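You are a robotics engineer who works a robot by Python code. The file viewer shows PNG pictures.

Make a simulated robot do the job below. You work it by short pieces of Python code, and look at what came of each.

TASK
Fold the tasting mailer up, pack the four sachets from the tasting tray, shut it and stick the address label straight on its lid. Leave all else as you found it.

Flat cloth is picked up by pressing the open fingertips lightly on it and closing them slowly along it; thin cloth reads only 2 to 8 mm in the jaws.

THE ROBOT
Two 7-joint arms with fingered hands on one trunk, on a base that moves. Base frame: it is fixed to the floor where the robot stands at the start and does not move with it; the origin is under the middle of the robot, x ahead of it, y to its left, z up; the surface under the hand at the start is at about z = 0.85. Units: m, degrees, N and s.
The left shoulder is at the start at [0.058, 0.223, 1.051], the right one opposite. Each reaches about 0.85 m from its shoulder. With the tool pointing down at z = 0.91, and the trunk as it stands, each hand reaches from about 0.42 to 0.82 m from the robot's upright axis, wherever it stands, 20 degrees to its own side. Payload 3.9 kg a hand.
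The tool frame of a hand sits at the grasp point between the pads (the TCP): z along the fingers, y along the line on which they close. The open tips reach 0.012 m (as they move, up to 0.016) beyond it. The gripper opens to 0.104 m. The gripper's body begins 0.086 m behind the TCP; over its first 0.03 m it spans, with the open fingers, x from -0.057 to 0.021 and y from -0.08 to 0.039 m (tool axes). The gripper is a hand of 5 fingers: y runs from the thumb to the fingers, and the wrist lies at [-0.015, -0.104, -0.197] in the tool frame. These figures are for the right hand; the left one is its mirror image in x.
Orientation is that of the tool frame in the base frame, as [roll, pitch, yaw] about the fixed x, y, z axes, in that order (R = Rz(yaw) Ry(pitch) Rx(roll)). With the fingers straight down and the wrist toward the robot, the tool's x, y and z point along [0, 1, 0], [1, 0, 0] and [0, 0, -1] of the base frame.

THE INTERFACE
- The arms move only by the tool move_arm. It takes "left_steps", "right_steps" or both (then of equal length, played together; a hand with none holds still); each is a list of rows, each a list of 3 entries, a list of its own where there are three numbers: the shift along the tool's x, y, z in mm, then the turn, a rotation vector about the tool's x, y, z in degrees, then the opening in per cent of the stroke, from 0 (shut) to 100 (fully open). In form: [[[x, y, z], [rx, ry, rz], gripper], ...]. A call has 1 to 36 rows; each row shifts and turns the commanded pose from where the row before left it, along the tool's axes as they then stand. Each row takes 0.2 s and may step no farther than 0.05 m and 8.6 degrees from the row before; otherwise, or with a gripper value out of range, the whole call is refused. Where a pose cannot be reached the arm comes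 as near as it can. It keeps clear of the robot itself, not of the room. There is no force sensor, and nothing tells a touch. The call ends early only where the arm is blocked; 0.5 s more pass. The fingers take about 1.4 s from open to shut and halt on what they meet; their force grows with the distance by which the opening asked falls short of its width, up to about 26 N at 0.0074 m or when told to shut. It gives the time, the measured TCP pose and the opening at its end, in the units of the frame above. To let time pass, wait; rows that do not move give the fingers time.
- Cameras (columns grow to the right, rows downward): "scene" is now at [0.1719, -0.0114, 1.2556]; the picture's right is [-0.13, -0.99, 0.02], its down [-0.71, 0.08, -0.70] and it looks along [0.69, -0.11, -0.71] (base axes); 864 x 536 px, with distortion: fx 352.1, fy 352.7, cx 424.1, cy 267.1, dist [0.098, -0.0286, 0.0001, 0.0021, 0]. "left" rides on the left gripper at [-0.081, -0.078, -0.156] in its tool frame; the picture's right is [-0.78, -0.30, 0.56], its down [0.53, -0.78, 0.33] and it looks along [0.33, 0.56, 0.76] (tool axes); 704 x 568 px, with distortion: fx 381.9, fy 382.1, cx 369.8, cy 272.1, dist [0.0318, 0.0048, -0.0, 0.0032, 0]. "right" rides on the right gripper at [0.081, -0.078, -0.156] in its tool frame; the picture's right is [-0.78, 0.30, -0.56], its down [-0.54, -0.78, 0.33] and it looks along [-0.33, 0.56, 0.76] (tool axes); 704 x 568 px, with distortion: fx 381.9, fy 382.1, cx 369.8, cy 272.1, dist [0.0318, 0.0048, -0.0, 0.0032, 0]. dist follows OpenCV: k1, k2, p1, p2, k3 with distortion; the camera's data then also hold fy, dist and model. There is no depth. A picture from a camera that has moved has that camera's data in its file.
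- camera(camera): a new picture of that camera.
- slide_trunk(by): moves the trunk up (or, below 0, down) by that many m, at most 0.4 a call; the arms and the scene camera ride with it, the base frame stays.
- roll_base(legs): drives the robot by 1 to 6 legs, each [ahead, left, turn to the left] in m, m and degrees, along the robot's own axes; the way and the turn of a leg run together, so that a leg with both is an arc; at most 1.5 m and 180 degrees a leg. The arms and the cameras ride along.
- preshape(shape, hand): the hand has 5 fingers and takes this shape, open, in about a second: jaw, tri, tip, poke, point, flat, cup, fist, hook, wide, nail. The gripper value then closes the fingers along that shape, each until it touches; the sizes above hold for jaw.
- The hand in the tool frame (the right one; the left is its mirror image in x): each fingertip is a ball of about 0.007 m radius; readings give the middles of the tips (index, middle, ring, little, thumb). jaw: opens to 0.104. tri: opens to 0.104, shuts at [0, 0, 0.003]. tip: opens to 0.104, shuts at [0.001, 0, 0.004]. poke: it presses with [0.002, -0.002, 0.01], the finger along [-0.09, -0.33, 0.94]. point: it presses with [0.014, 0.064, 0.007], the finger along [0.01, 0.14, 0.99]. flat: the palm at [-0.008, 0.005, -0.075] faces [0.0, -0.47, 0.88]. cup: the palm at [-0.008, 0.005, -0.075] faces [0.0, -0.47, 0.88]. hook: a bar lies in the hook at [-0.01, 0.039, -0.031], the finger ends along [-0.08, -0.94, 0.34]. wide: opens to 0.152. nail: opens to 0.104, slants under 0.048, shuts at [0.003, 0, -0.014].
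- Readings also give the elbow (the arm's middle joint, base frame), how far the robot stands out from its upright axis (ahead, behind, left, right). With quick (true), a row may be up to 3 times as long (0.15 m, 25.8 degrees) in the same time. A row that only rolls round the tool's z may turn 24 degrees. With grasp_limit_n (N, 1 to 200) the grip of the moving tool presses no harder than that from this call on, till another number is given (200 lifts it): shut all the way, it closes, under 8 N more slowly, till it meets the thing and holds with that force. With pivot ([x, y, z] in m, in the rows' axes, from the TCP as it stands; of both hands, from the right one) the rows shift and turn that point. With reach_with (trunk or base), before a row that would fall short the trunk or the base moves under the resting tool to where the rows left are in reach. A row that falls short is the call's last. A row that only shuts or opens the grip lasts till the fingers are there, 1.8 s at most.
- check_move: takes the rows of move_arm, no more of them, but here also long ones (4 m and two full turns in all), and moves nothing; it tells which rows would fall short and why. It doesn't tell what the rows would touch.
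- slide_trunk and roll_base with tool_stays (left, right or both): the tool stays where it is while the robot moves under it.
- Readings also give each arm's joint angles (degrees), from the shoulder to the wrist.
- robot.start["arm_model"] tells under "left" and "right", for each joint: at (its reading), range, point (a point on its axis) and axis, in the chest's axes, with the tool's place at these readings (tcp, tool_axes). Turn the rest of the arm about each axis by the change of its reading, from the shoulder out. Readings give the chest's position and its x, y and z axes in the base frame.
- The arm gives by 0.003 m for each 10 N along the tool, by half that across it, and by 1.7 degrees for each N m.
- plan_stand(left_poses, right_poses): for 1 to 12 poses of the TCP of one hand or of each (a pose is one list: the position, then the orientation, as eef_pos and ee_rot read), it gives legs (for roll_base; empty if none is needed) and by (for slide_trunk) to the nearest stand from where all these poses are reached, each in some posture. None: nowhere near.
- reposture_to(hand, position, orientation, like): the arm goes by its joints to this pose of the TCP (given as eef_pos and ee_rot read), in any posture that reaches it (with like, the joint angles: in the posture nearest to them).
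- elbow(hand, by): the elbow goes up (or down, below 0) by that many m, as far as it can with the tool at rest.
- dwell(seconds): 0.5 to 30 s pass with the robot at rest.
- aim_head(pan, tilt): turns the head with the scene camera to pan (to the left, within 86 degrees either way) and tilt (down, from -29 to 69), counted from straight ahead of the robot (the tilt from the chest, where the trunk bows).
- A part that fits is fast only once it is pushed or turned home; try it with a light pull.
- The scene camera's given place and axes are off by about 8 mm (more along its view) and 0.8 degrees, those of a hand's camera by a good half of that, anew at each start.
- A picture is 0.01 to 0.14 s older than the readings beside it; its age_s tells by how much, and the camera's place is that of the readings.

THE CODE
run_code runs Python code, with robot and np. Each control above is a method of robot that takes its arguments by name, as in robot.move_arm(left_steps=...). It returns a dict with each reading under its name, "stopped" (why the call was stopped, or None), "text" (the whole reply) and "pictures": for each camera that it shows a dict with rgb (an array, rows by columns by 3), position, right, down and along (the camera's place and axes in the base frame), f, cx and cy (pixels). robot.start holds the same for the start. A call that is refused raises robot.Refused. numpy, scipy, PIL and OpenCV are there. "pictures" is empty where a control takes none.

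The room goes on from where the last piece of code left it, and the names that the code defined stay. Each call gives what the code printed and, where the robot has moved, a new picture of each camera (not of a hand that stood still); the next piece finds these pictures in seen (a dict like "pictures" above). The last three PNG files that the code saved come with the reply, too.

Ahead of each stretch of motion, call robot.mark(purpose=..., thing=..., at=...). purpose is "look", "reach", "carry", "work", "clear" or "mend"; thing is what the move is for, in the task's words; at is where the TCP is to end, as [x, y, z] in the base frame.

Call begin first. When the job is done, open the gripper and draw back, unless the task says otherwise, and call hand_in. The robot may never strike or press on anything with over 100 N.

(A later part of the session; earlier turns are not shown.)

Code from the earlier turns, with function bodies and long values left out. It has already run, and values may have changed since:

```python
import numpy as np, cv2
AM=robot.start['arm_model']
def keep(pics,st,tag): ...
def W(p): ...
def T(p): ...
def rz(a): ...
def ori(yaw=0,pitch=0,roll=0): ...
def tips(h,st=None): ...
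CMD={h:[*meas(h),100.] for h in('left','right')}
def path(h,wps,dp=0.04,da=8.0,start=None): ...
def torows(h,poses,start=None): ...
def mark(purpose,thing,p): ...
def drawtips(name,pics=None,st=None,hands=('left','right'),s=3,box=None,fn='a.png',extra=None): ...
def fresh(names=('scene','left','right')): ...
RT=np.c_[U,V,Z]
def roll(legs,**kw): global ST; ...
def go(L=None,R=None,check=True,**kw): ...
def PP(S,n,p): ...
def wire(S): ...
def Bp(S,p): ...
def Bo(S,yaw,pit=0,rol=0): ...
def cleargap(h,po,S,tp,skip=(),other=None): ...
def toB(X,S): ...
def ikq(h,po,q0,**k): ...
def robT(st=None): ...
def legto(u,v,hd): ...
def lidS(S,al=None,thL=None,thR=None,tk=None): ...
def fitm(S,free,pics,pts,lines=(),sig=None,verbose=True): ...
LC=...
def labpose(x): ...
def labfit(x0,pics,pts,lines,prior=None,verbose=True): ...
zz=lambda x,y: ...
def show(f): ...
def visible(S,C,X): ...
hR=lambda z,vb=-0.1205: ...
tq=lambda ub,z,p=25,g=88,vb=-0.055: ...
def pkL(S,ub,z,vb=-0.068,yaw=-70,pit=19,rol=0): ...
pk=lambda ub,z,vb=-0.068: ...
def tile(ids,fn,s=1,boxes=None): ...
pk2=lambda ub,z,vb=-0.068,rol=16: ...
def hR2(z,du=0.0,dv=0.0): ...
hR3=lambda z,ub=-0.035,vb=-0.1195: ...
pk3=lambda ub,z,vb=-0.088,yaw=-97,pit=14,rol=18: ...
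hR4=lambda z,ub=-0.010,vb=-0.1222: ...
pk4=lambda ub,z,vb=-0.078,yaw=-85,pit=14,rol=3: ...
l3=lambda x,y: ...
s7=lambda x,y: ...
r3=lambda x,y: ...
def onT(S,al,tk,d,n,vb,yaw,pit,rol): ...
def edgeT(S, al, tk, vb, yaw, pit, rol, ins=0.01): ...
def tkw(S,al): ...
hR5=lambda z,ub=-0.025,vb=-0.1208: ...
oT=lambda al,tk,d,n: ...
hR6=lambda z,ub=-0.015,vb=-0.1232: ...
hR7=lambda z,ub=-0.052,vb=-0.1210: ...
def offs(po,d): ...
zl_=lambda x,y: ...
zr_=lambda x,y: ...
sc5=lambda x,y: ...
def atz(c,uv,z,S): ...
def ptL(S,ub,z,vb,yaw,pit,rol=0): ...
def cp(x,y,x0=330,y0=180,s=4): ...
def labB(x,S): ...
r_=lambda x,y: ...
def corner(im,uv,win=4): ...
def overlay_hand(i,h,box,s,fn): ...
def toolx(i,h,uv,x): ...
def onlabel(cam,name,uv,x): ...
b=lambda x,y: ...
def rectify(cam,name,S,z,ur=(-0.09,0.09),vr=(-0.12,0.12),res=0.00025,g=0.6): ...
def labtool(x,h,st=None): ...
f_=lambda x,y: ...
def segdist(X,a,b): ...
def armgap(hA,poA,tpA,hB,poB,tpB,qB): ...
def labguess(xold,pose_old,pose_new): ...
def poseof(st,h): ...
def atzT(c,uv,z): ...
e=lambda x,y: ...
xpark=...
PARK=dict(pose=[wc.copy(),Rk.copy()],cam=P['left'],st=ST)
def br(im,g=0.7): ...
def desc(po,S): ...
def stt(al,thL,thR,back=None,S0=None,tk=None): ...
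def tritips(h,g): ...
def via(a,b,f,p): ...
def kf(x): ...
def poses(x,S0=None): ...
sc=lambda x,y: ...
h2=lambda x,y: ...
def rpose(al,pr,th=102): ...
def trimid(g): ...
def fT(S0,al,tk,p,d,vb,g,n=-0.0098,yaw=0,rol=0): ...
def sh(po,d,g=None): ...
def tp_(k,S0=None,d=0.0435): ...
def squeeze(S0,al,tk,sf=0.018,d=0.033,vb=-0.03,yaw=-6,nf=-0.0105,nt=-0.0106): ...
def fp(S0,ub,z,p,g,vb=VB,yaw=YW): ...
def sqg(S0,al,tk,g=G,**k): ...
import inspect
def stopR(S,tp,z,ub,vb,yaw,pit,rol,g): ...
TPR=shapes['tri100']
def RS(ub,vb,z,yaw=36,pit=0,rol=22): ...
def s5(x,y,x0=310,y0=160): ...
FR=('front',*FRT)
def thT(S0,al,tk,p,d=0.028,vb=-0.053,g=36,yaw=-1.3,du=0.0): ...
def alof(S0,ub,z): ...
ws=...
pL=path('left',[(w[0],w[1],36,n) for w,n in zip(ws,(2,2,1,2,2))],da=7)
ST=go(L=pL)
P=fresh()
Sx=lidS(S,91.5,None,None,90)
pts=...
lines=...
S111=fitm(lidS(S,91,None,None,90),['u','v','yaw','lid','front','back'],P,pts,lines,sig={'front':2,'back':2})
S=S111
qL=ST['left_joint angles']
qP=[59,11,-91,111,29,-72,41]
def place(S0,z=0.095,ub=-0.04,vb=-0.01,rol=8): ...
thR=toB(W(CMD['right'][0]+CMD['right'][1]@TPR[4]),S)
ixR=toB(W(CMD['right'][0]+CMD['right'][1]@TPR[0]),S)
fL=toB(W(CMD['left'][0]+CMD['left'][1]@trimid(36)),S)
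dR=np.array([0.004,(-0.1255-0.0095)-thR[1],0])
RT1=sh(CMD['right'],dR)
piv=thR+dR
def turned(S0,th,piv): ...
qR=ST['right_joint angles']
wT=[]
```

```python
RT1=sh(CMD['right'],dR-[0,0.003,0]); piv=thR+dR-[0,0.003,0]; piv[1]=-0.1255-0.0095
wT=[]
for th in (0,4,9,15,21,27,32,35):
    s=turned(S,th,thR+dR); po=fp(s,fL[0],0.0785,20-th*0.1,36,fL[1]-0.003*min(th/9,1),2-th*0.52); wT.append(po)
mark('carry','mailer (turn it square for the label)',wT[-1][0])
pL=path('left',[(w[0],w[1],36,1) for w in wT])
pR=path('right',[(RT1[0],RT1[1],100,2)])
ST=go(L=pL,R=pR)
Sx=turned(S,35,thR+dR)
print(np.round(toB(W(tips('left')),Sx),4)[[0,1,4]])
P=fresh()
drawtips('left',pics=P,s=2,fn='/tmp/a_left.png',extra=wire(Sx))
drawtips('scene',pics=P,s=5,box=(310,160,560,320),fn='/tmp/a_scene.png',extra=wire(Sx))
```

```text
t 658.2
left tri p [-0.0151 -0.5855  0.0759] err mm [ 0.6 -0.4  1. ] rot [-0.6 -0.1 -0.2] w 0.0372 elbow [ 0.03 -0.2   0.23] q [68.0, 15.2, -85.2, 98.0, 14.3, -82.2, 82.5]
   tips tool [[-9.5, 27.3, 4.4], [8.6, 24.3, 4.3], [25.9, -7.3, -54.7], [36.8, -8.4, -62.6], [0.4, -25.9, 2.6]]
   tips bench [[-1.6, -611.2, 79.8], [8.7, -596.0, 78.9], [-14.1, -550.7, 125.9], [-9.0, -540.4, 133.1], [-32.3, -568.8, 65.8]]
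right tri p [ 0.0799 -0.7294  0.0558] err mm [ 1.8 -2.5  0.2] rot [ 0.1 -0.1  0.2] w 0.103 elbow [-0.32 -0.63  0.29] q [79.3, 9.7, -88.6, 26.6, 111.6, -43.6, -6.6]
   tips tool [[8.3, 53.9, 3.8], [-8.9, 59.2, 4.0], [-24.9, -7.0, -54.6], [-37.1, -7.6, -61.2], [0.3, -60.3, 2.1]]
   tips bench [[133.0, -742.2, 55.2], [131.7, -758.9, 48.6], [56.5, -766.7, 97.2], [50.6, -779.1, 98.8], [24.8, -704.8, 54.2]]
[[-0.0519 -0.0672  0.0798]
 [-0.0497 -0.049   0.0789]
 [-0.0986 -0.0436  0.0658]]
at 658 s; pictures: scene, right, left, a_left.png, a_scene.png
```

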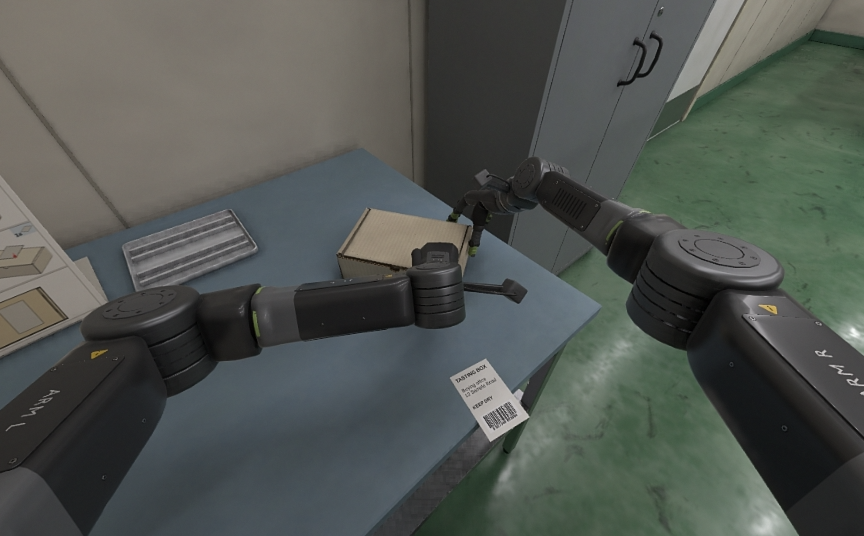

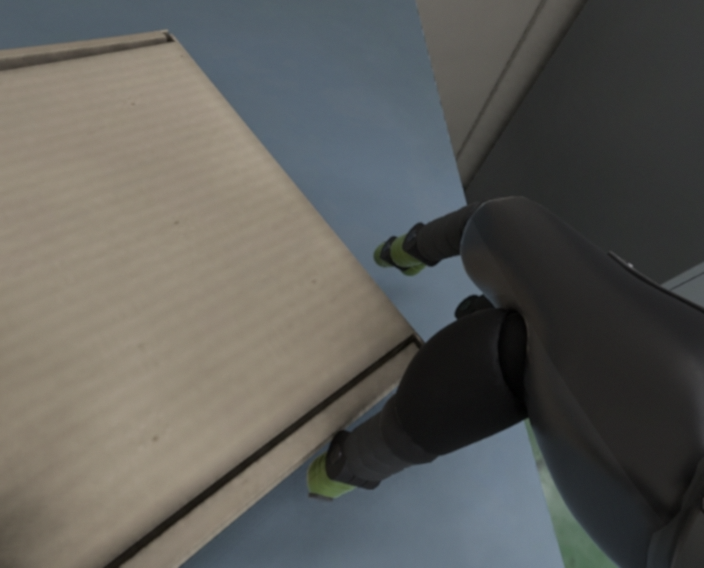

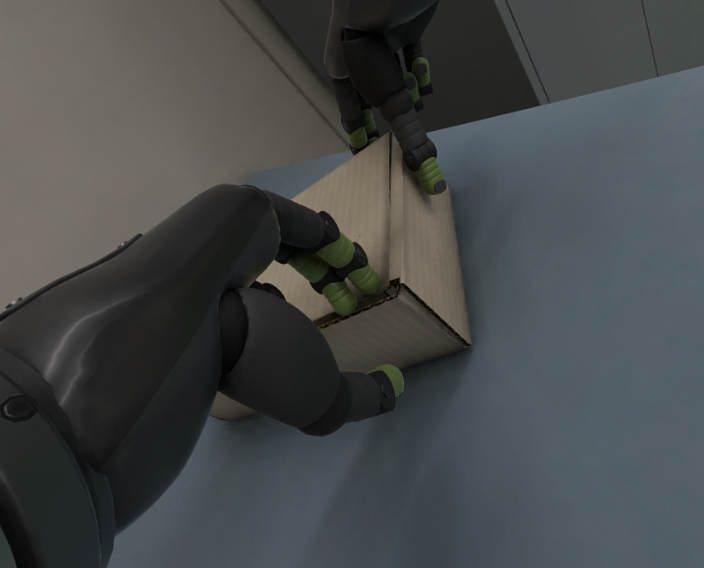

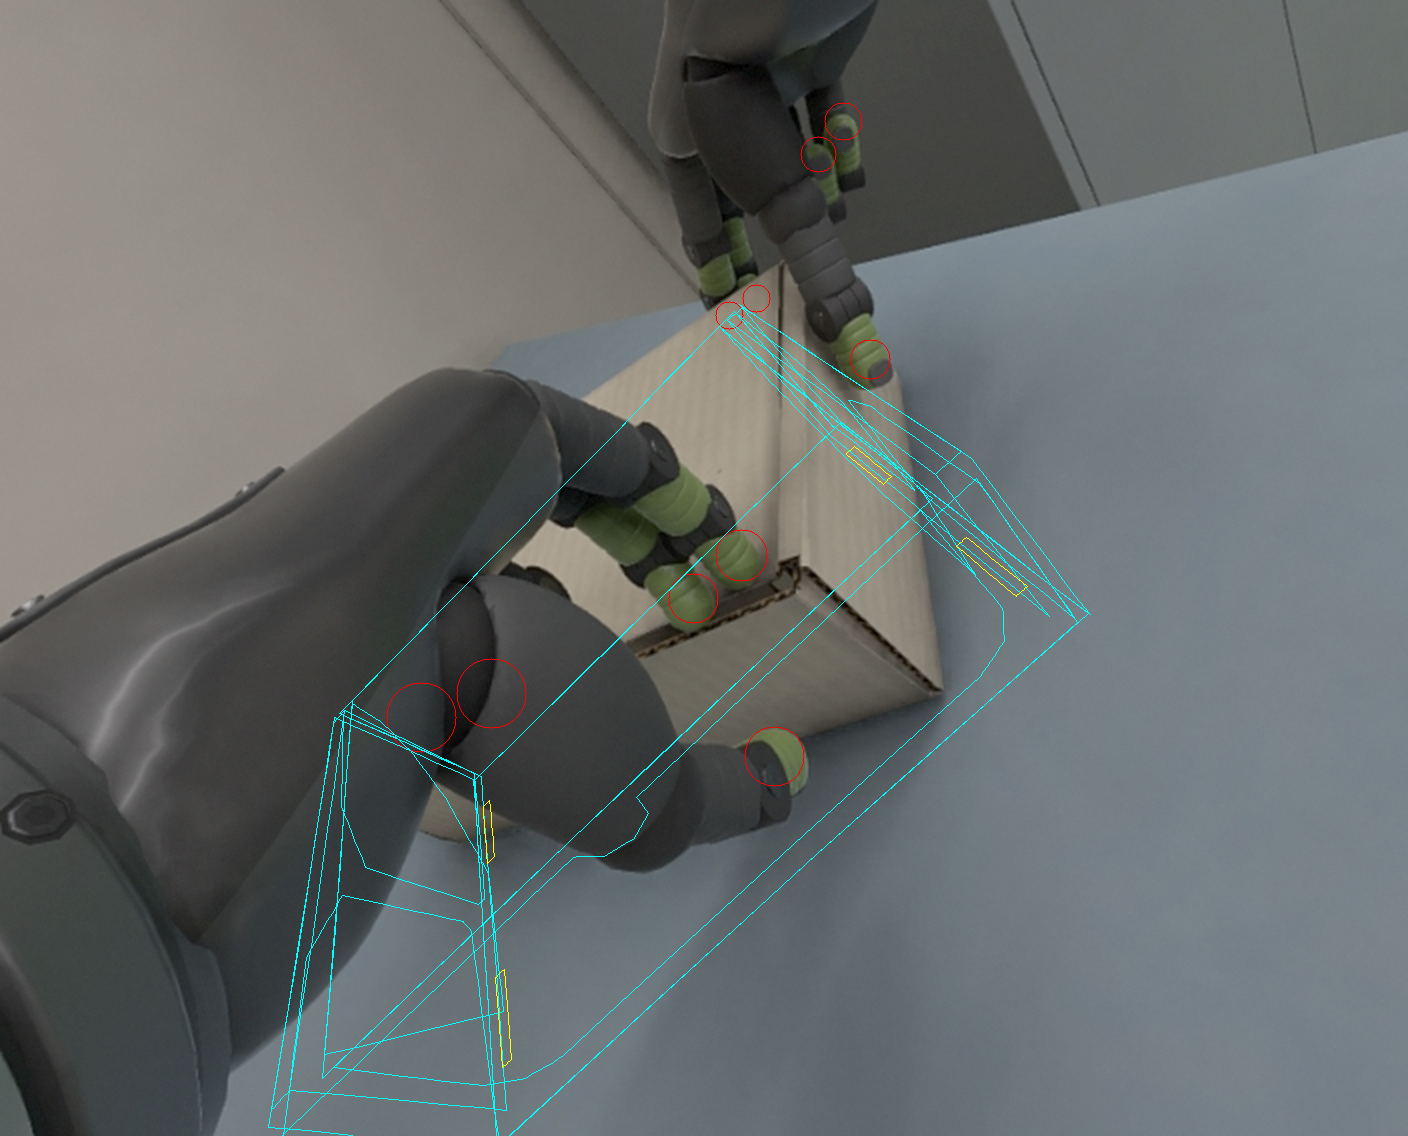

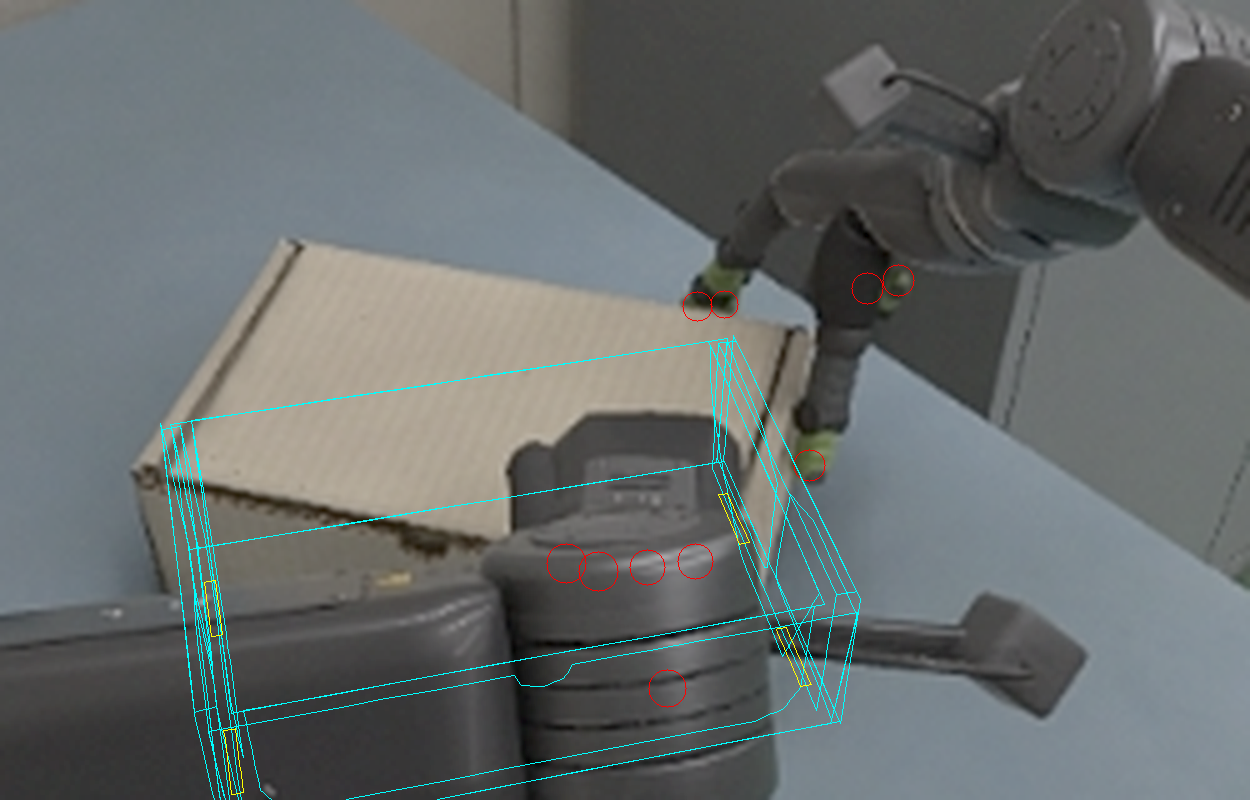

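```python
keep(P,ST,'drag')
pts=[('left','lid',[0.1545,-0.112,-0.002],h2(779,266)),('right','lid',[0.1545,-0.112,-0.002],[411,334]),('right','lid',[0.1545,0.112,-0.002],[168,41]),
     ('left','front',[-0.0797,-0.1205,-0.002],h2(938,693)),('left','front',[-0.1546,-0.1205,-0.0014],h2(797,578)),
     ('scene','front',[-0.1546,0.1205,-0.0014],s5(135,476)),('scene','lid',[0.1545,0.112,-0.002],s5(302,245)),('scene','lid',[0.1545,-0.112,-0.002],s5(786,329))]
lines=[('left',*FR,h2(660,648)),('scene',*FR,s5(300,512))]
S112=fitm(dict(lidS(S,91.5,None,None,90),yaw=-57),['u','v','yaw','front','back'],P,pts,lines,sig={'front':2,'back':2})
S=S112; Rb=rz(S['yaw'])
print(np.round(toB(W(tips('left')),S),4)[[0,1,4]],np.round(toB(W(tips('right')),S),4)[[0,4]])
print(ST['robot x, y, heading'], ST['stands out'])
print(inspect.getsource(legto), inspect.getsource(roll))
```

```text
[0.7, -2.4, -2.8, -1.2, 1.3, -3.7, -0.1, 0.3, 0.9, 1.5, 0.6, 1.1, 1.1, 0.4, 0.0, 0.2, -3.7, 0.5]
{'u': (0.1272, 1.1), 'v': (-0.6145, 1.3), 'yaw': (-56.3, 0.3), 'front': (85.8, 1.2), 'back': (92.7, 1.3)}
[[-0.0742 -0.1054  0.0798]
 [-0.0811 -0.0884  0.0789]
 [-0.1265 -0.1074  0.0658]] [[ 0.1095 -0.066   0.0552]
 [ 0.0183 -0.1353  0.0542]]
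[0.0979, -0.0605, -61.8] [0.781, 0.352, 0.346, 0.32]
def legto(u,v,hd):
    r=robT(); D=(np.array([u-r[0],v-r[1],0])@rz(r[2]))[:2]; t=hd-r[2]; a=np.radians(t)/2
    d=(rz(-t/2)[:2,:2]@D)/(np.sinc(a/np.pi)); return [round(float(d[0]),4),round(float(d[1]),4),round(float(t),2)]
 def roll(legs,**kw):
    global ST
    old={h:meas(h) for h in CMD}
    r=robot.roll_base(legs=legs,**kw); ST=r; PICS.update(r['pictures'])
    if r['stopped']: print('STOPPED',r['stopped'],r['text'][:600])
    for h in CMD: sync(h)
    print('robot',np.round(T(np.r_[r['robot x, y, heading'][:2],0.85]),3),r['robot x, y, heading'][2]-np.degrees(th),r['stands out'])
at 658 s; pictures: none, as the robot has not moved
```

```python
r0=robT(); print(r0)
def standst(u,v,hd,dz=0):
    c=T(np.array(ST['chest position'])); Rr=rz(hd-r0[2]); c2=np.array([u,v,dz])+Rr@(c-[r0[0],r0[1],0])
    return {'chest position':W(c2),'chest axes':(Rr@np.array(ST['chest axes']).T).T}
pk=[PARK['pose'][0],PARK['pose'][1],66]
qPl=[75,16,-67,51,93,-70,-63]
for (u,v,hd) in ((r0[0],r0[1],r0[2]),(-0.395,-0.25,-41),(-0.395,-0.30,-41),(-0.395,-0.35,-41),(-0.395,-0.214,-55),(-0.395,-0.25,-55),(-0.395,-0.30,-55),(-0.395,-0.35,-55),(-0.395,-0.25,-68),(-0.395,-0.30,-68),(-0.395,-0.35,-68)):
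    st=standst(u,v,hd); k=ikq('left',place(S),qPl,st=st); k2=ikq('left',pk,qP,st=st)
    print((round(u,3),round(v,3),round(hd)),np.round(k[0]).astype(int).tolist(),round(k[1],1),round(k[4]),np.round(k[2],2),'| pick',np.round(k2[0]).astype(int).tolist(),round(k2[1],1),round(k2[4]))
```

```text
[-3.98431414e-01 -2.14028464e-01 -2.06715228e+03]
(np.float64(-0.398), np.float64(-0.214), -2067) [80, 4, -63, 26, 96, -81, -90] 0.0 24 [ 0.   -0.27  0.3 ] | pick [55, 11, -88, 111, 27, -74, 37] 0.0 33
(-0.395, -0.25, -41) [28, 147, -147, 122, -96, -16, 172] 265.6 0 [-0.24 -0.64  0.59] | pick [-64, 53, -69, 144, -55, -115, 154] 0.0 0
(-0.395, -0.3, -41) [25, 147, -147, 126, -97, -14, 172] 288.3 0 [-0.25 -0.69  0.6 ] | pick [-66, 41, -68, 140, -63, -115, 144] 3.3 0
(-0.395, -0.35, -41) [-66, 38, -110, 77, -67, -115, 172] 80.1 0 [-0.12 -0.73  0.26] | pick [-66, 29, -70, 135, -70, -115, 138] 6.8 0
(-0.395, -0.214, -55) [-66, 34, -110, 78, -56, -115, 172] 125.5 0 [-0.21 -0.63  0.26] | pick [-66, 50, -72, 137, -49, -115, 172] 8.5 0
(-0.395, -0.25, -55) [-66, 31, -110, 77, -57, -115, 172] 117.4 0 [-0.2  -0.66  0.25] | pick [-66, 45, -73, 136, -52, -115, 169] 7.3 0
(-0.395, -0.3, -55) [-66, 26, -110, 74, -57, -115, 172] 109.3 0 [-0.18 -0.68  0.25] | pick [-66, 34, -72, 133, -58, -115, 161] 18.0 0
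(-0.395, -0.35, -55) [-66, 20, -111, 70, -57, -115, 172] 104.6 0 [-0.17 -0.7   0.24] | pick [-66, 24, -71, 128, -63, -115, 154] 23.4 0
(-0.395, -0.25, -68) [-66, 14, -110, 71, -48, -115, 172] 149.5 0 [-0.23 -0.62  0.24] | pick [-66, 32, -71, 130, -48, -115, 172] 34.6 0
(-0.395, -0.3, -68) [-66, 9, -110, 68, -49, -115, 172] 137.7 0 [-0.22 -0.64  0.24] | pick [-66, 26, -73, 127, -53, -115, 172] 24.5 0
(-0.395, -0.35, -68) [-66, 4, -110, 64, -49, -115, 172] 128.4 0 [-0.21 -0.66  0.24] | pick [-66, 17, -72, 122, -58, -115, 168] 29.4 0
at 658 s; pictures: none, as the robot has not moved
```

```python
th=float(np.arctan2(RT[1,0],RT[0,0])); r0=robT(); print(np.degrees(th),r0)
for (u,v,hd) in ((r0[0],r0[1],r0[2]),(-0.395,-0.25,-41),(-0.395,-0.30,-41),(-0.395,-0.35,-41),(-0.395,-0.214,-55),(-0.395,-0.25,-55),(-0.395,-0.30,-55),(-0.395,-0.35,-55),(-0.395,-0.25,-68),(-0.395,-0.30,-68),(-0.395,-0.35,-68)):
    st=standst(u,v,hd); k=ikq('left',place(S),qPl,st=st); k2=ikq('left',pk,qP,st=st)
    print((round(u,3),round(v,3),round(hd)),np.round(k[0]).astype(int).tolist(),round(k[1],1),round(k[4]),np.round(k[2],2),'| pick',np.round(k2[0]).astype(int).tolist(),round(k2[1],1),round(k2[4]))
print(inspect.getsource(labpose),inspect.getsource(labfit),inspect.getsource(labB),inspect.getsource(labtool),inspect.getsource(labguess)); print(xpark,PARK.keys(),LC)
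```

```text
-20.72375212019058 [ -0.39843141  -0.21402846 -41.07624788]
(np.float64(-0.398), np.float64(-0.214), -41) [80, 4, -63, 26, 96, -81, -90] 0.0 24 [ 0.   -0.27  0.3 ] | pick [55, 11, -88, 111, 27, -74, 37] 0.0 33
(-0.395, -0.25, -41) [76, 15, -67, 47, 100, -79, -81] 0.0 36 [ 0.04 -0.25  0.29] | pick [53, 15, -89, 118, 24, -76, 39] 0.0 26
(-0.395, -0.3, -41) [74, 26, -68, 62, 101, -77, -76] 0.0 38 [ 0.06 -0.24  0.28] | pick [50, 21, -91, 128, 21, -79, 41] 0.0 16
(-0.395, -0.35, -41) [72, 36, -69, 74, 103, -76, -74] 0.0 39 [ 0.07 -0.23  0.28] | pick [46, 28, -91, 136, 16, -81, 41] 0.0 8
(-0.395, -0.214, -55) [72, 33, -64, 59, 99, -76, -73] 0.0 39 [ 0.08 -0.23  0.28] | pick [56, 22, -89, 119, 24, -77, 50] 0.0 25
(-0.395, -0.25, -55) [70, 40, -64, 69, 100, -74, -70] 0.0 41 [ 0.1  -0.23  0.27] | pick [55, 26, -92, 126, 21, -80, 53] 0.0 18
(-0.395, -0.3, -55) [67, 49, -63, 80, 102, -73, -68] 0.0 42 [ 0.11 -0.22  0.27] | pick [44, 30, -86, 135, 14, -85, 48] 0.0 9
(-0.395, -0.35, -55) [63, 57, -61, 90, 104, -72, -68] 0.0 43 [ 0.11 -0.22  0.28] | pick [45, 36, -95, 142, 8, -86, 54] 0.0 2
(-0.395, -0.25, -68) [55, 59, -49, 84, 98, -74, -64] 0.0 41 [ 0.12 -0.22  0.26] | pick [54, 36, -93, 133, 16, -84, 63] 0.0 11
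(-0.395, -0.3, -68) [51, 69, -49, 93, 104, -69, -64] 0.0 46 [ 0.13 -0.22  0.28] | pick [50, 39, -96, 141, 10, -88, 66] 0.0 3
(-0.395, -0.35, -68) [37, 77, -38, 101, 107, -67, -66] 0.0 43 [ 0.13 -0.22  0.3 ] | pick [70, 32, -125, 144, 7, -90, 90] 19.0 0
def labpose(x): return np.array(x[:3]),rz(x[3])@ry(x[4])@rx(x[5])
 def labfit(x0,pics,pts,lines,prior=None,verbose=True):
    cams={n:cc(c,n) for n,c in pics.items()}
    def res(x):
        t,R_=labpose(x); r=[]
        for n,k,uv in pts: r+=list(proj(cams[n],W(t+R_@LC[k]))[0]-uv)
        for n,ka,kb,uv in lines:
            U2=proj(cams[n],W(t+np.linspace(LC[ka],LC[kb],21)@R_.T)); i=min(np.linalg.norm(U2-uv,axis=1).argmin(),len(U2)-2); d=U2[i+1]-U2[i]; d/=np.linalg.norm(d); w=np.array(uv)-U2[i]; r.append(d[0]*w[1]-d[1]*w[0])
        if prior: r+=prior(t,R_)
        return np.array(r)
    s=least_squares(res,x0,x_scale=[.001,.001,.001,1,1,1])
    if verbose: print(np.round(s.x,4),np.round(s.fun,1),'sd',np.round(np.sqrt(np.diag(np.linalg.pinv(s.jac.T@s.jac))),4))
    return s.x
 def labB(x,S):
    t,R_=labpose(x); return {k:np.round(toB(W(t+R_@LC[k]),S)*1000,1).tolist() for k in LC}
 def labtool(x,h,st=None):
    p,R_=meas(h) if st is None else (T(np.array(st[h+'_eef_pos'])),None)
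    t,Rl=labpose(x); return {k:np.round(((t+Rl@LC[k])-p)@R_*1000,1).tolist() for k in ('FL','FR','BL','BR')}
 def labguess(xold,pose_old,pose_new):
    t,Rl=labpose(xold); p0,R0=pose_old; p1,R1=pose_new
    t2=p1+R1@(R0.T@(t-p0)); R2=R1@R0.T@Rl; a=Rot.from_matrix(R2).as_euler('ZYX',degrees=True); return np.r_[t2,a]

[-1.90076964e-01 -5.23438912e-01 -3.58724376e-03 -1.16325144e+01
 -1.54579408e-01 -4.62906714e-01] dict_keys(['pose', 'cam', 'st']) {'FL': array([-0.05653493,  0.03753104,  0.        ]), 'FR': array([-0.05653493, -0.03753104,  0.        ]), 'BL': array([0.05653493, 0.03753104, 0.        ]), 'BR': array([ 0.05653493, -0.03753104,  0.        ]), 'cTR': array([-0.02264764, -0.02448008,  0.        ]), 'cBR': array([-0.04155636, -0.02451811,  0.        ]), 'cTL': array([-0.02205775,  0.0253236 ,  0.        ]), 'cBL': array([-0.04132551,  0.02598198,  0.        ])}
at 658 s; pictures: none, as the robot has not moved
```

```python
print(PARK['st']['robot x, y, heading'],ST['robot x, y, heading'],PARK['pose'][0])
tL,RL=labpose(xpark); ex=RL[:,0]
pPick=tL+RL@np.array([-0.0565+0.013,0.0,0]); print(pPick)
PICK=[np.array([pPick[0],pPick[1],-0.0045]),ori(-100,-1.5,6),90]
HOV=[PICK[0]+[-0.002,0,0.045],PICK[1],90]
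cl=CMD['left']; cr=CMD['right']
wl=[sh(cl,[0.002,0.001,0.02]),[cl[0]+[-0.02,0.01,0.055],ori(-52,10,0),55],[np.array([-0.16,-0.53,0.11]),ori(-82,3,3),90],HOV]
pL=path('left',[(w[0],w[1],w[2],n) for w,n in zip(wl,(2,2,2,3))])
WAIT=[np.array([0.0,-0.755,0.17]),ori(22,12,0),100]
wr=[sh(cr,[0.0,-0.012,0.02]),[cr[0]+Rb@[-0.01,-0.025,0.075],ori(-12,3,16),100],WAIT]
pR=path('right',[(w[0],w[1],100,n) for w,n in zip(wr,(2,2,3))])
print(len(pL),len(pR))
for i in range(max(len(pL),len(pR))):
    a=pL[min(i,len(pL)-1)]; b=pR[min(i,len(pR)-1)]
    print(cleargap('left',a,S,tritips('left',a[2])),cleargap('right',b,S,TPR),armgap('left',a,tritips('left',a[2]),'right',b,TPR,qR)[0][0])
print(armgap('left',place(S),tritips('left',66),'right',WAIT,TPR,qR))
print(robot.check_move(left_steps=torows('left',pL))['text'][:300]); print(robot.check_move(right_steps=torows('right',pR))['text'][:300])
```

```text
[0.0979, -0.0605, -61.8] [0.0979, -0.0605, -61.8] [-0.2338 -0.512  -0.0052]
[-0.23268336 -0.51466787 -0.0037046 ]
11 9
(7, 'middle3|front') (7, 'thumb3|outR') 84
(16, 'middle3|front') (13, 'thumb3|outR') 85
(31, 'index3|stripR') (30, 'index3|lid') 87
(49, 'index3|stripR') (50, 'middle3|lid') 90
(49, 'middle3|front') (57, 'middle3|lid') 106
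(63, 'middle3|front') (65, 'middle3|lid') 123
(89, 'middle3|front') (74, 'middle3|stripR') 143
(122, 'middle3|front') (84, 'middle3|stripR') 162
(147, 'little1|front') (94, 'middle3|stripR') 185
(163, 'little1|front') (94, 'middle3|stripR') 202
(186, 'little1|front') (94, 'middle3|stripR') 223
((89, np.str_('palm'), np.str_('index3')), (273, np.str_('palm')))
every row is in reach
left fingertips at the last pose, as now bent (base frame): [[0.124, -0.419, 0.885], [0.141, -0.425, 0.887], [0.164, -0.405, 0.948], [0.173, -0.409, 0.956], [0.159, -0.378, 0.888]]
every row is in reach
right fingertips at the last pose, as now bent (base frame): [[0.333, -0.699, 1.028], [0.338, -0.716, 1.029], [0.262, -0.734, 1.073], [0.26, -0.746, 1.078], [0.221, -0.71, 1.006]]
at 658 s; pictures: scene
```

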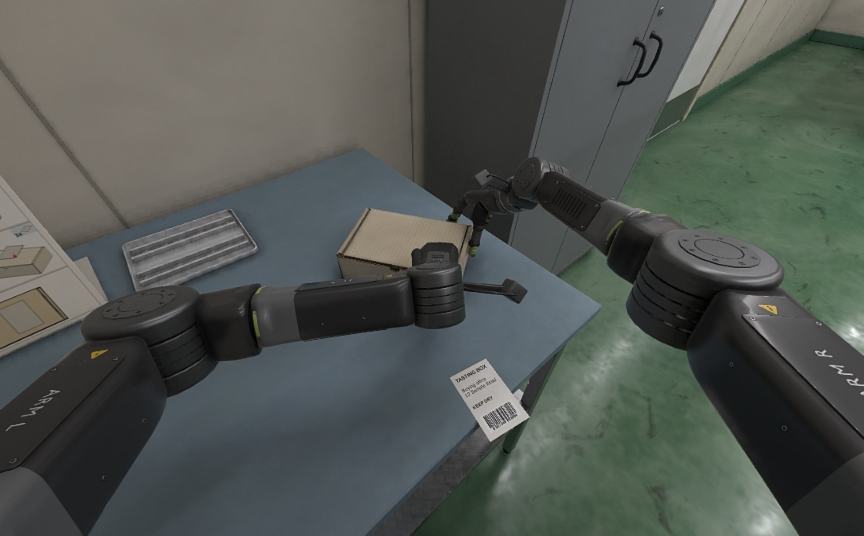

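```python
mark('reach','address label',PICK[0])
ST=go(L=pL,R=pR)
P=fresh()
def labwire(x,col=(255,255,0)):
    t,R_=labpose(x); return [(np.array([t+R_@LC[k] for k in ('FL','FR','BR','BL','FL')]),col)]
drawtips('left',pics=P,s=2,fn='/tmp/a_left.png',extra=labwire(xpark))
drawtips('right',pics=P,s=2,fn='/tmp/a_right.png',hands=())
drawtips('scene',pics=P,s=5,box=(310,160,560,320),fn='/tmp/a_scene.png',hands=())
```

```text
t 661.6
left tri p [-0.2352 -0.5146  0.0402] err mm [-0.5  0.1 -0.3] rot [ 0.2 -0.  -0.4] w 0.0943 elbow [ 0.01 -0.22  0.24] q [69.7, 10.3, -93.5, 114.4, 37.9, -71.6, 47.8]
   tips tool [[-8.9, 52.9, 4.3], [9.1, 53.8, 4.4], [25.9, -7.3, -54.7], [36.8, -8.4, -62.6], [-0.4, -55.0, 3.0]]
   tips bench [[-252.3, -565.2, 33.4], [-234.8, -569.1, 35.2], [-214.5, -512.4, 97.5], [-204.5, -513.3, 106.5], [-226.1, -460.3, 38.8]]
right tri p [ 0.0011 -0.7558  0.1707] err mm [ 1.1 -0.8  0.7] rot [-0.2  0.3  0. ] w 0.103 elbow [-0.4  -0.69  0.33] q [85.8, 28.7, -80.5, 48.7, 119.6, -58.3, -53.7]
   tips tool [[8.3, 53.9, 3.8], [-8.9, 59.2, 4.0], [-24.9, -7.0, -54.6], [-37.1, -7.6, -61.2], [0.3, -60.3, 2.1]]
   tips bench [[47.6, -728.1, 178.4], [58.9, -742.1, 179.3], [-6.5, -786.0, 222.5], [-3.7, -798.1, 228.7], [-53.2, -777.4, 155.9]]
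at 662 s; pictures: scene, right, left, a_left.png, a_right.png, a_scene.png
```

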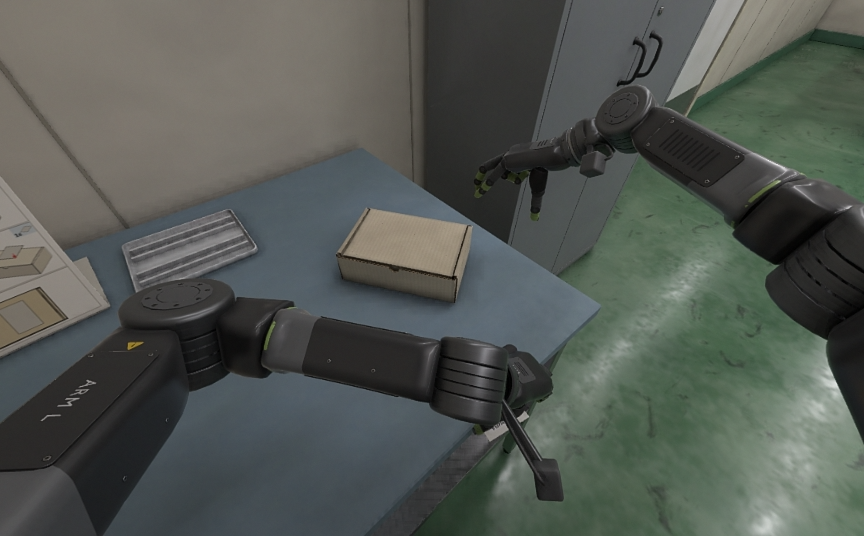

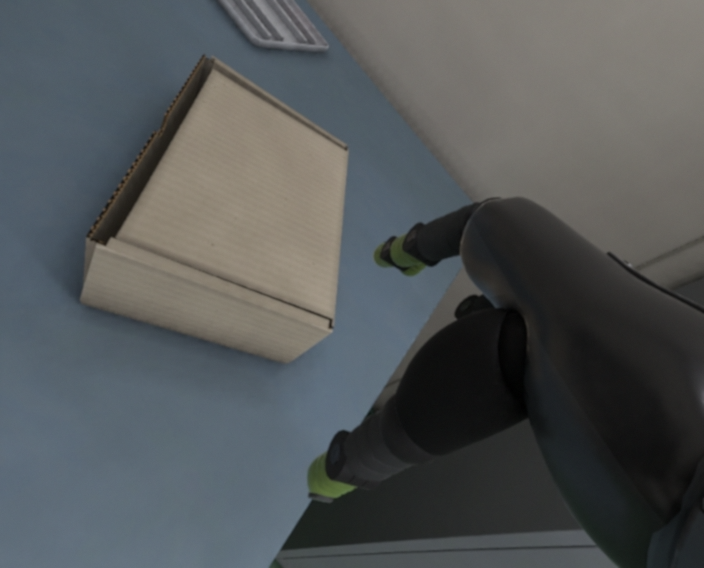

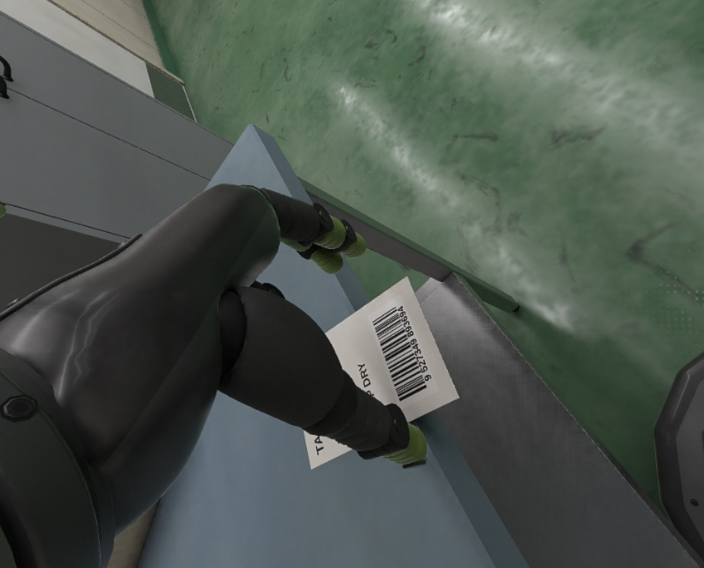

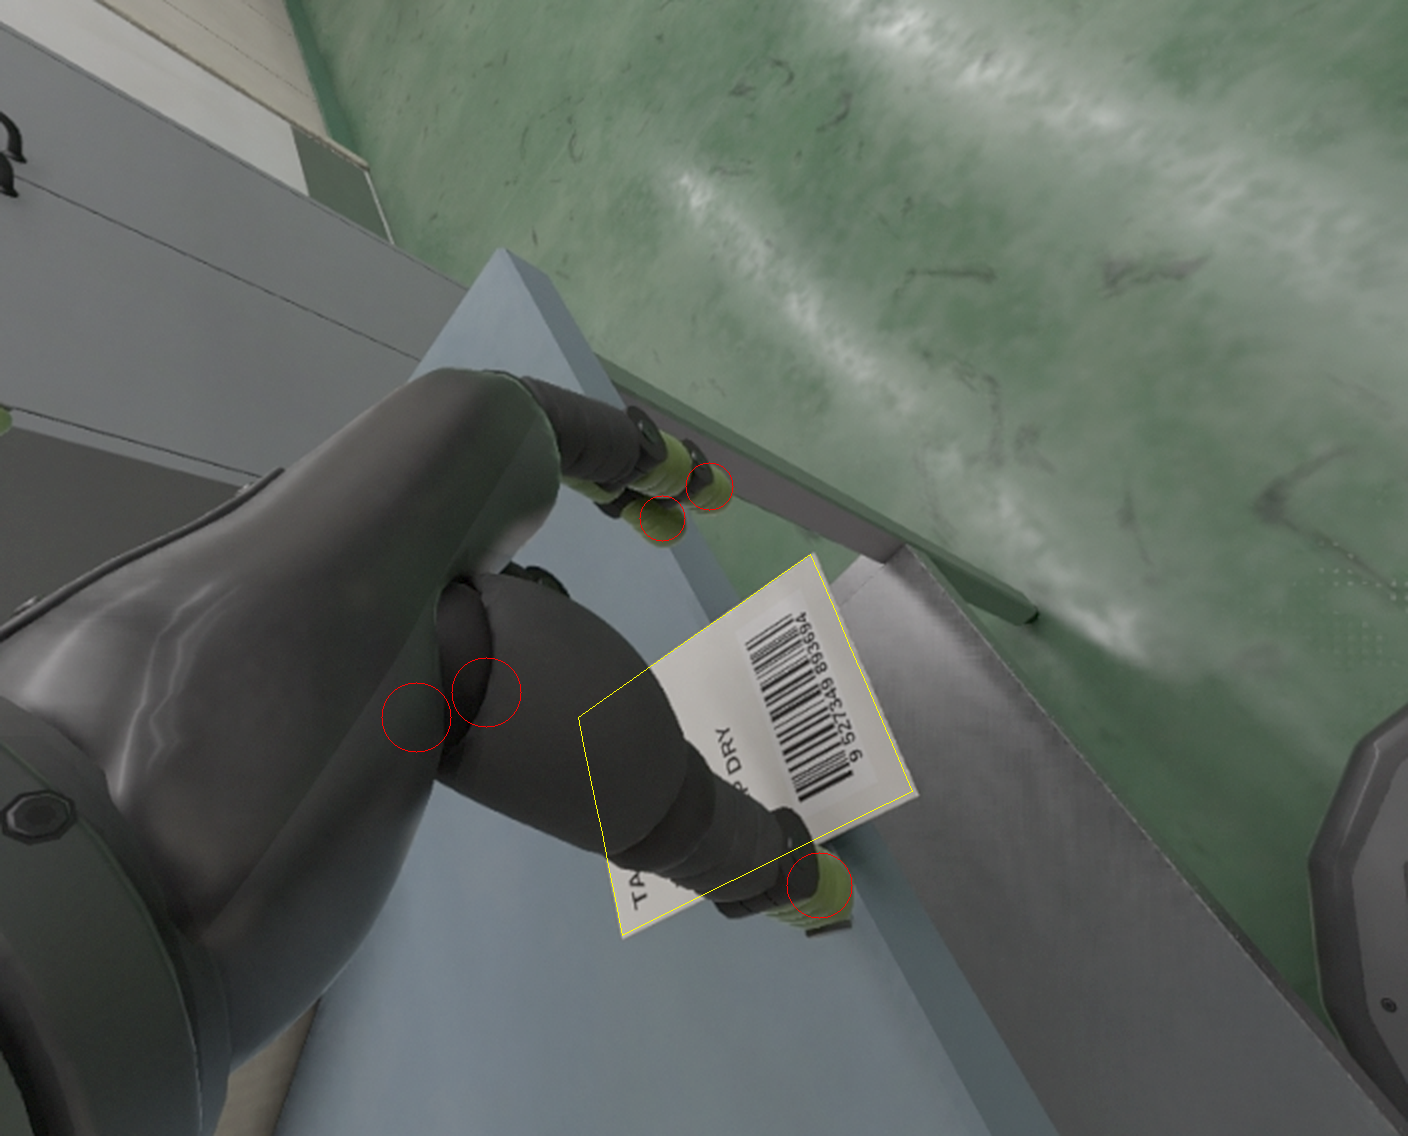

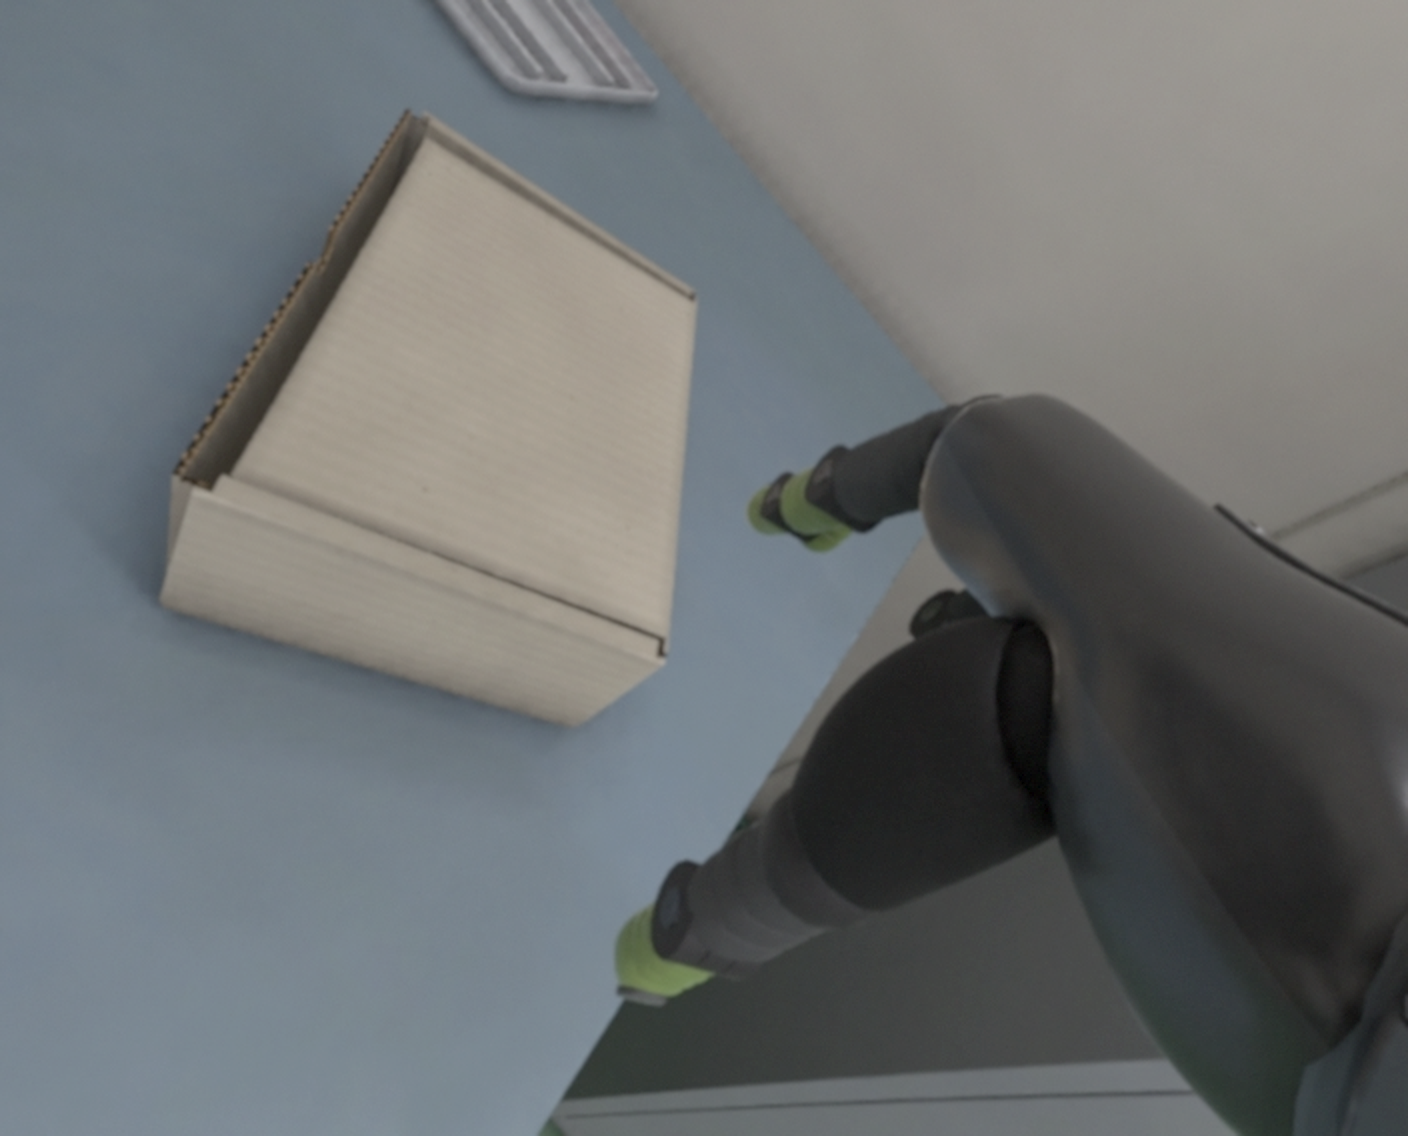

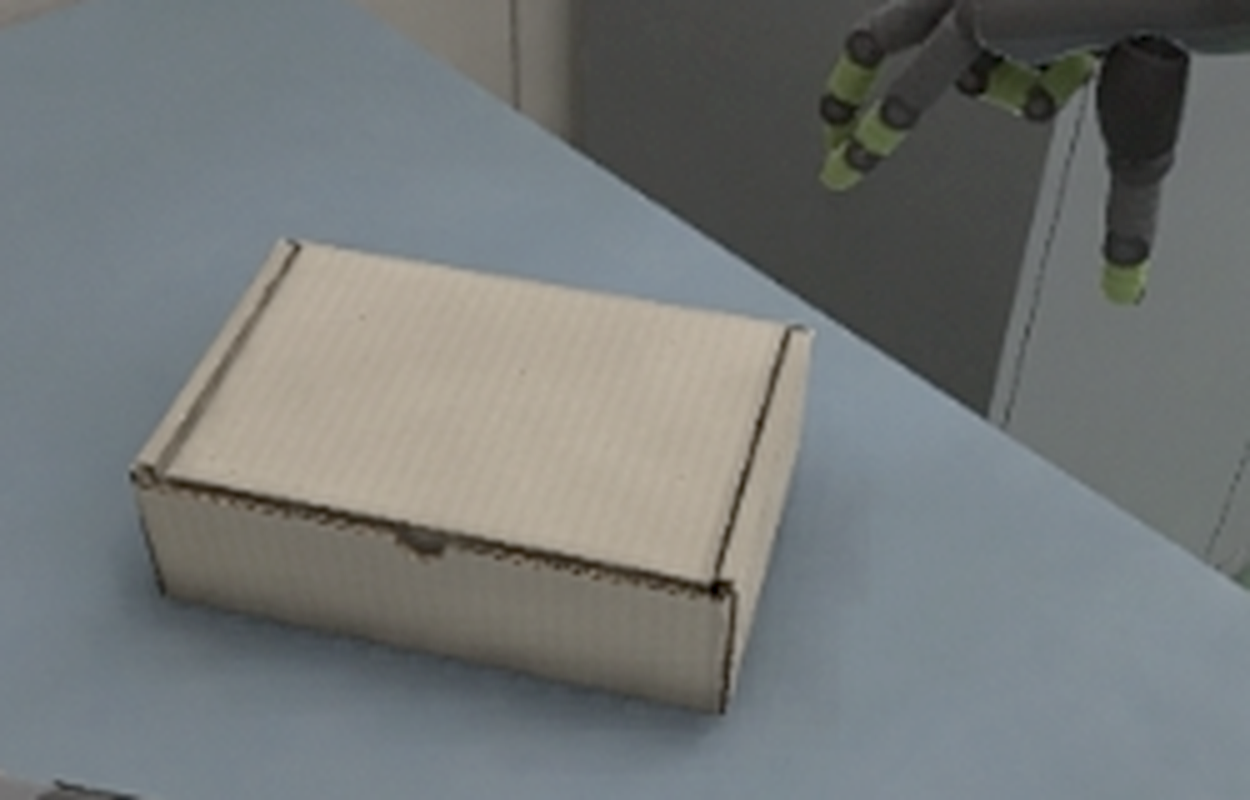

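```python
keep(P,ST,'hover2')
pts=[('right','lid',[0.1545,-0.112,-0.002],h2(667,638)),('right','lid',[0.1545,0.112,-0.002],h2(696,301)),('right','lid',[0.309,0.112,-0.002],h2(424,139)),
     ('right','front',[-0.1546,0.1205,-0.0014],h2(409,111)),('right','front',[-0.1546,-0.1205,-0.0014],h2(177,471)),('right','front',[-0.0797,-0.1205,-0.002],h2(163,592)),
     ('scene','front',[-0.1546,0.1205,-0.0014],s5(134,477)),('scene','lid',[0.1545,0.112,-0.002],s5(301,245)),('scene','lid',[0.1545,-0.112,-0.002],s5(787,329)),
     ('scene','lid',[0.309,0.112,-0.002],s5(167,474)),('scene','lid',[0.309,-0.112,-0.002],s5(712,581)),('scene','front',[-0.1546,-0.1205,-0.0014],s5(722,597)),
     ('scene','front',[-0.0797,-0.1205,-0.002],s5(720,715)),('scene','front',[-0.0797,0.1205,-0.002],s5(163,595))]
lines=[('right','lid',[0.309,-0.112,-0.002],[0.309,0.112,-0.002],h2(234,468)),('right','lid',[0.309,-0.112,-0.002],[0.309,0.112,-0.002],h2(330,303))]
S113=fitm(S,['u','v','z','yaw','front','back','lid'],P,pts,lines,sig={'z':2})
S=S113; Rb=rz(S['yaw']); print(S['lid']-90+S['back'])
for q_ in ([0.1545,0,-0.0028],[0.232,0,-0.0028],[0.309,0,-0.0028]): print(np.round(toB(W(PP(S,'lid',q_)),S),4))
x2=labfit(xpark,P,[('left','FR',h2(815,554)),('left','FL',h2(918,795)),('left','BL',h2(623,938))],[('left','FR','BR',h2(700,633))],prior=lambda t,R_:[R_[2,0]*300,R_[2,1]*300])
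print({k:np.round(labpose(x2)[0]+labpose(x2)[1]@LC[k],4).tolist() for k in('FL','FR','BL')})
```

```text
[-0.6, -2.2, -0.8, 0.4, -0.0, 0.5, 0.5, -0.6, -0.5, 1.7, -1.4, 2.4, 0.1, 0.3, 0.8, -0.7, -0.9, -1.3, 0.0, -0.1, -1.3, -0.1, 0.1, -0.1, -1.2, -0.5, 1.4, 0.3, 0.7, 0.1]
{'u': (0.1293, 1.0), 'v': (-0.6149, 1.2), 'z': (0.0004, 1.0), 'yaw': (-56.1, 0.3), 'front': (86.0, 1.2), 'back': (90.9, 1.1), 'lid': (91.6, 1.4)}
92.4786268800796
[0.0784 0.     0.0779]
[0.001  0.     0.0746]
[-0.0759  0.      0.0713]
[-1.91900e-01 -5.21500e-01 -1.50000e-03 -1.18944e+01 -1.70000e-03
 -8.40000e-03] [ 0.1 -0.2 -0.1 -0.  -0.   0.   0.2  0.  -0. ] sd [0.0007 0.0006 0.0011 0.3231 0.1853 0.1871]
{'FL': [-0.2395, -0.4731, -0.0015], 'FR': [-0.255, -0.5466, -0.0015], 'BL': [-0.1289, -0.4964, -0.0015]}
at 662 s; pictures: none, as the robot has not moved
```

```python
PICK=[np.array([-0.2345,-0.5128,-0.0045]),ori(-100.5,-1.5,6),90]
pL=path('left',[(PICK[0]+[0,0,0.012],PICK[1],90,2),(PICK[0],PICK[1],90,2),(PICK[0],PICK[1],78,1),(PICK[0],PICK[1],66,1)])
ST=go(L=pL,grasp_limit_n=2)
P=fresh()
drawtips('left',pics=P,s=2,fn='/tmp/a_left.png',extra=labwire(x2))
```

```text
t 664.6
left tri p [-0.2338 -0.5133 -0.0045] err mm [ 0.7 -0.5  0. ] rot [ 0.1  0.1 -0.3] w 0.0694 elbow [ 0.01 -0.22  0.21] q [65.6, 10.8, -97.4, 110.5, 32.7, -66.6, 47.2]
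   tips tool [[-8.8, 43.8, 4.4], [8.7, 40.7, 4.4], [24.8, -5.6, -57.6], [36.6, -7.5, -64.0], [0.6, -42.0, 2.4]]
   tips bench [[-249.7, -554.8, -11.0], [-232.0, -554.9, -9.1], [-214.8, -512.7, 55.5], [-203.7, -513.0, 63.2], [-225.5, -472.1, -5.7]]
right tri p [ 0.0011 -0.7558  0.1706] err mm [ 1.1 -0.8  0.6] rot [-0.2  0.3  0. ] w 0.103 elbow [-0.4  -0.69  0.33] q [85.7, 28.6, -80.5, 48.6, 119.6, -58.3, -53.8]
   tips tool [[8.3, 53.9, 3.8], [-8.9, 59.2, 4.0], [-24.9, -7.0, -54.6], [-37.1, -7.6, -61.2], [0.3, -60.3, 2.1]]
   tips bench [[47.6, -728.1, 178.3], [58.9, -742.1, 179.2], [-6.5, -786.0, 222.4], [-3.7, -798.1, 228.6], [-53.2, -777.4, 155.8]]
at 665 s; pictures: scene, left, a_left.png
```

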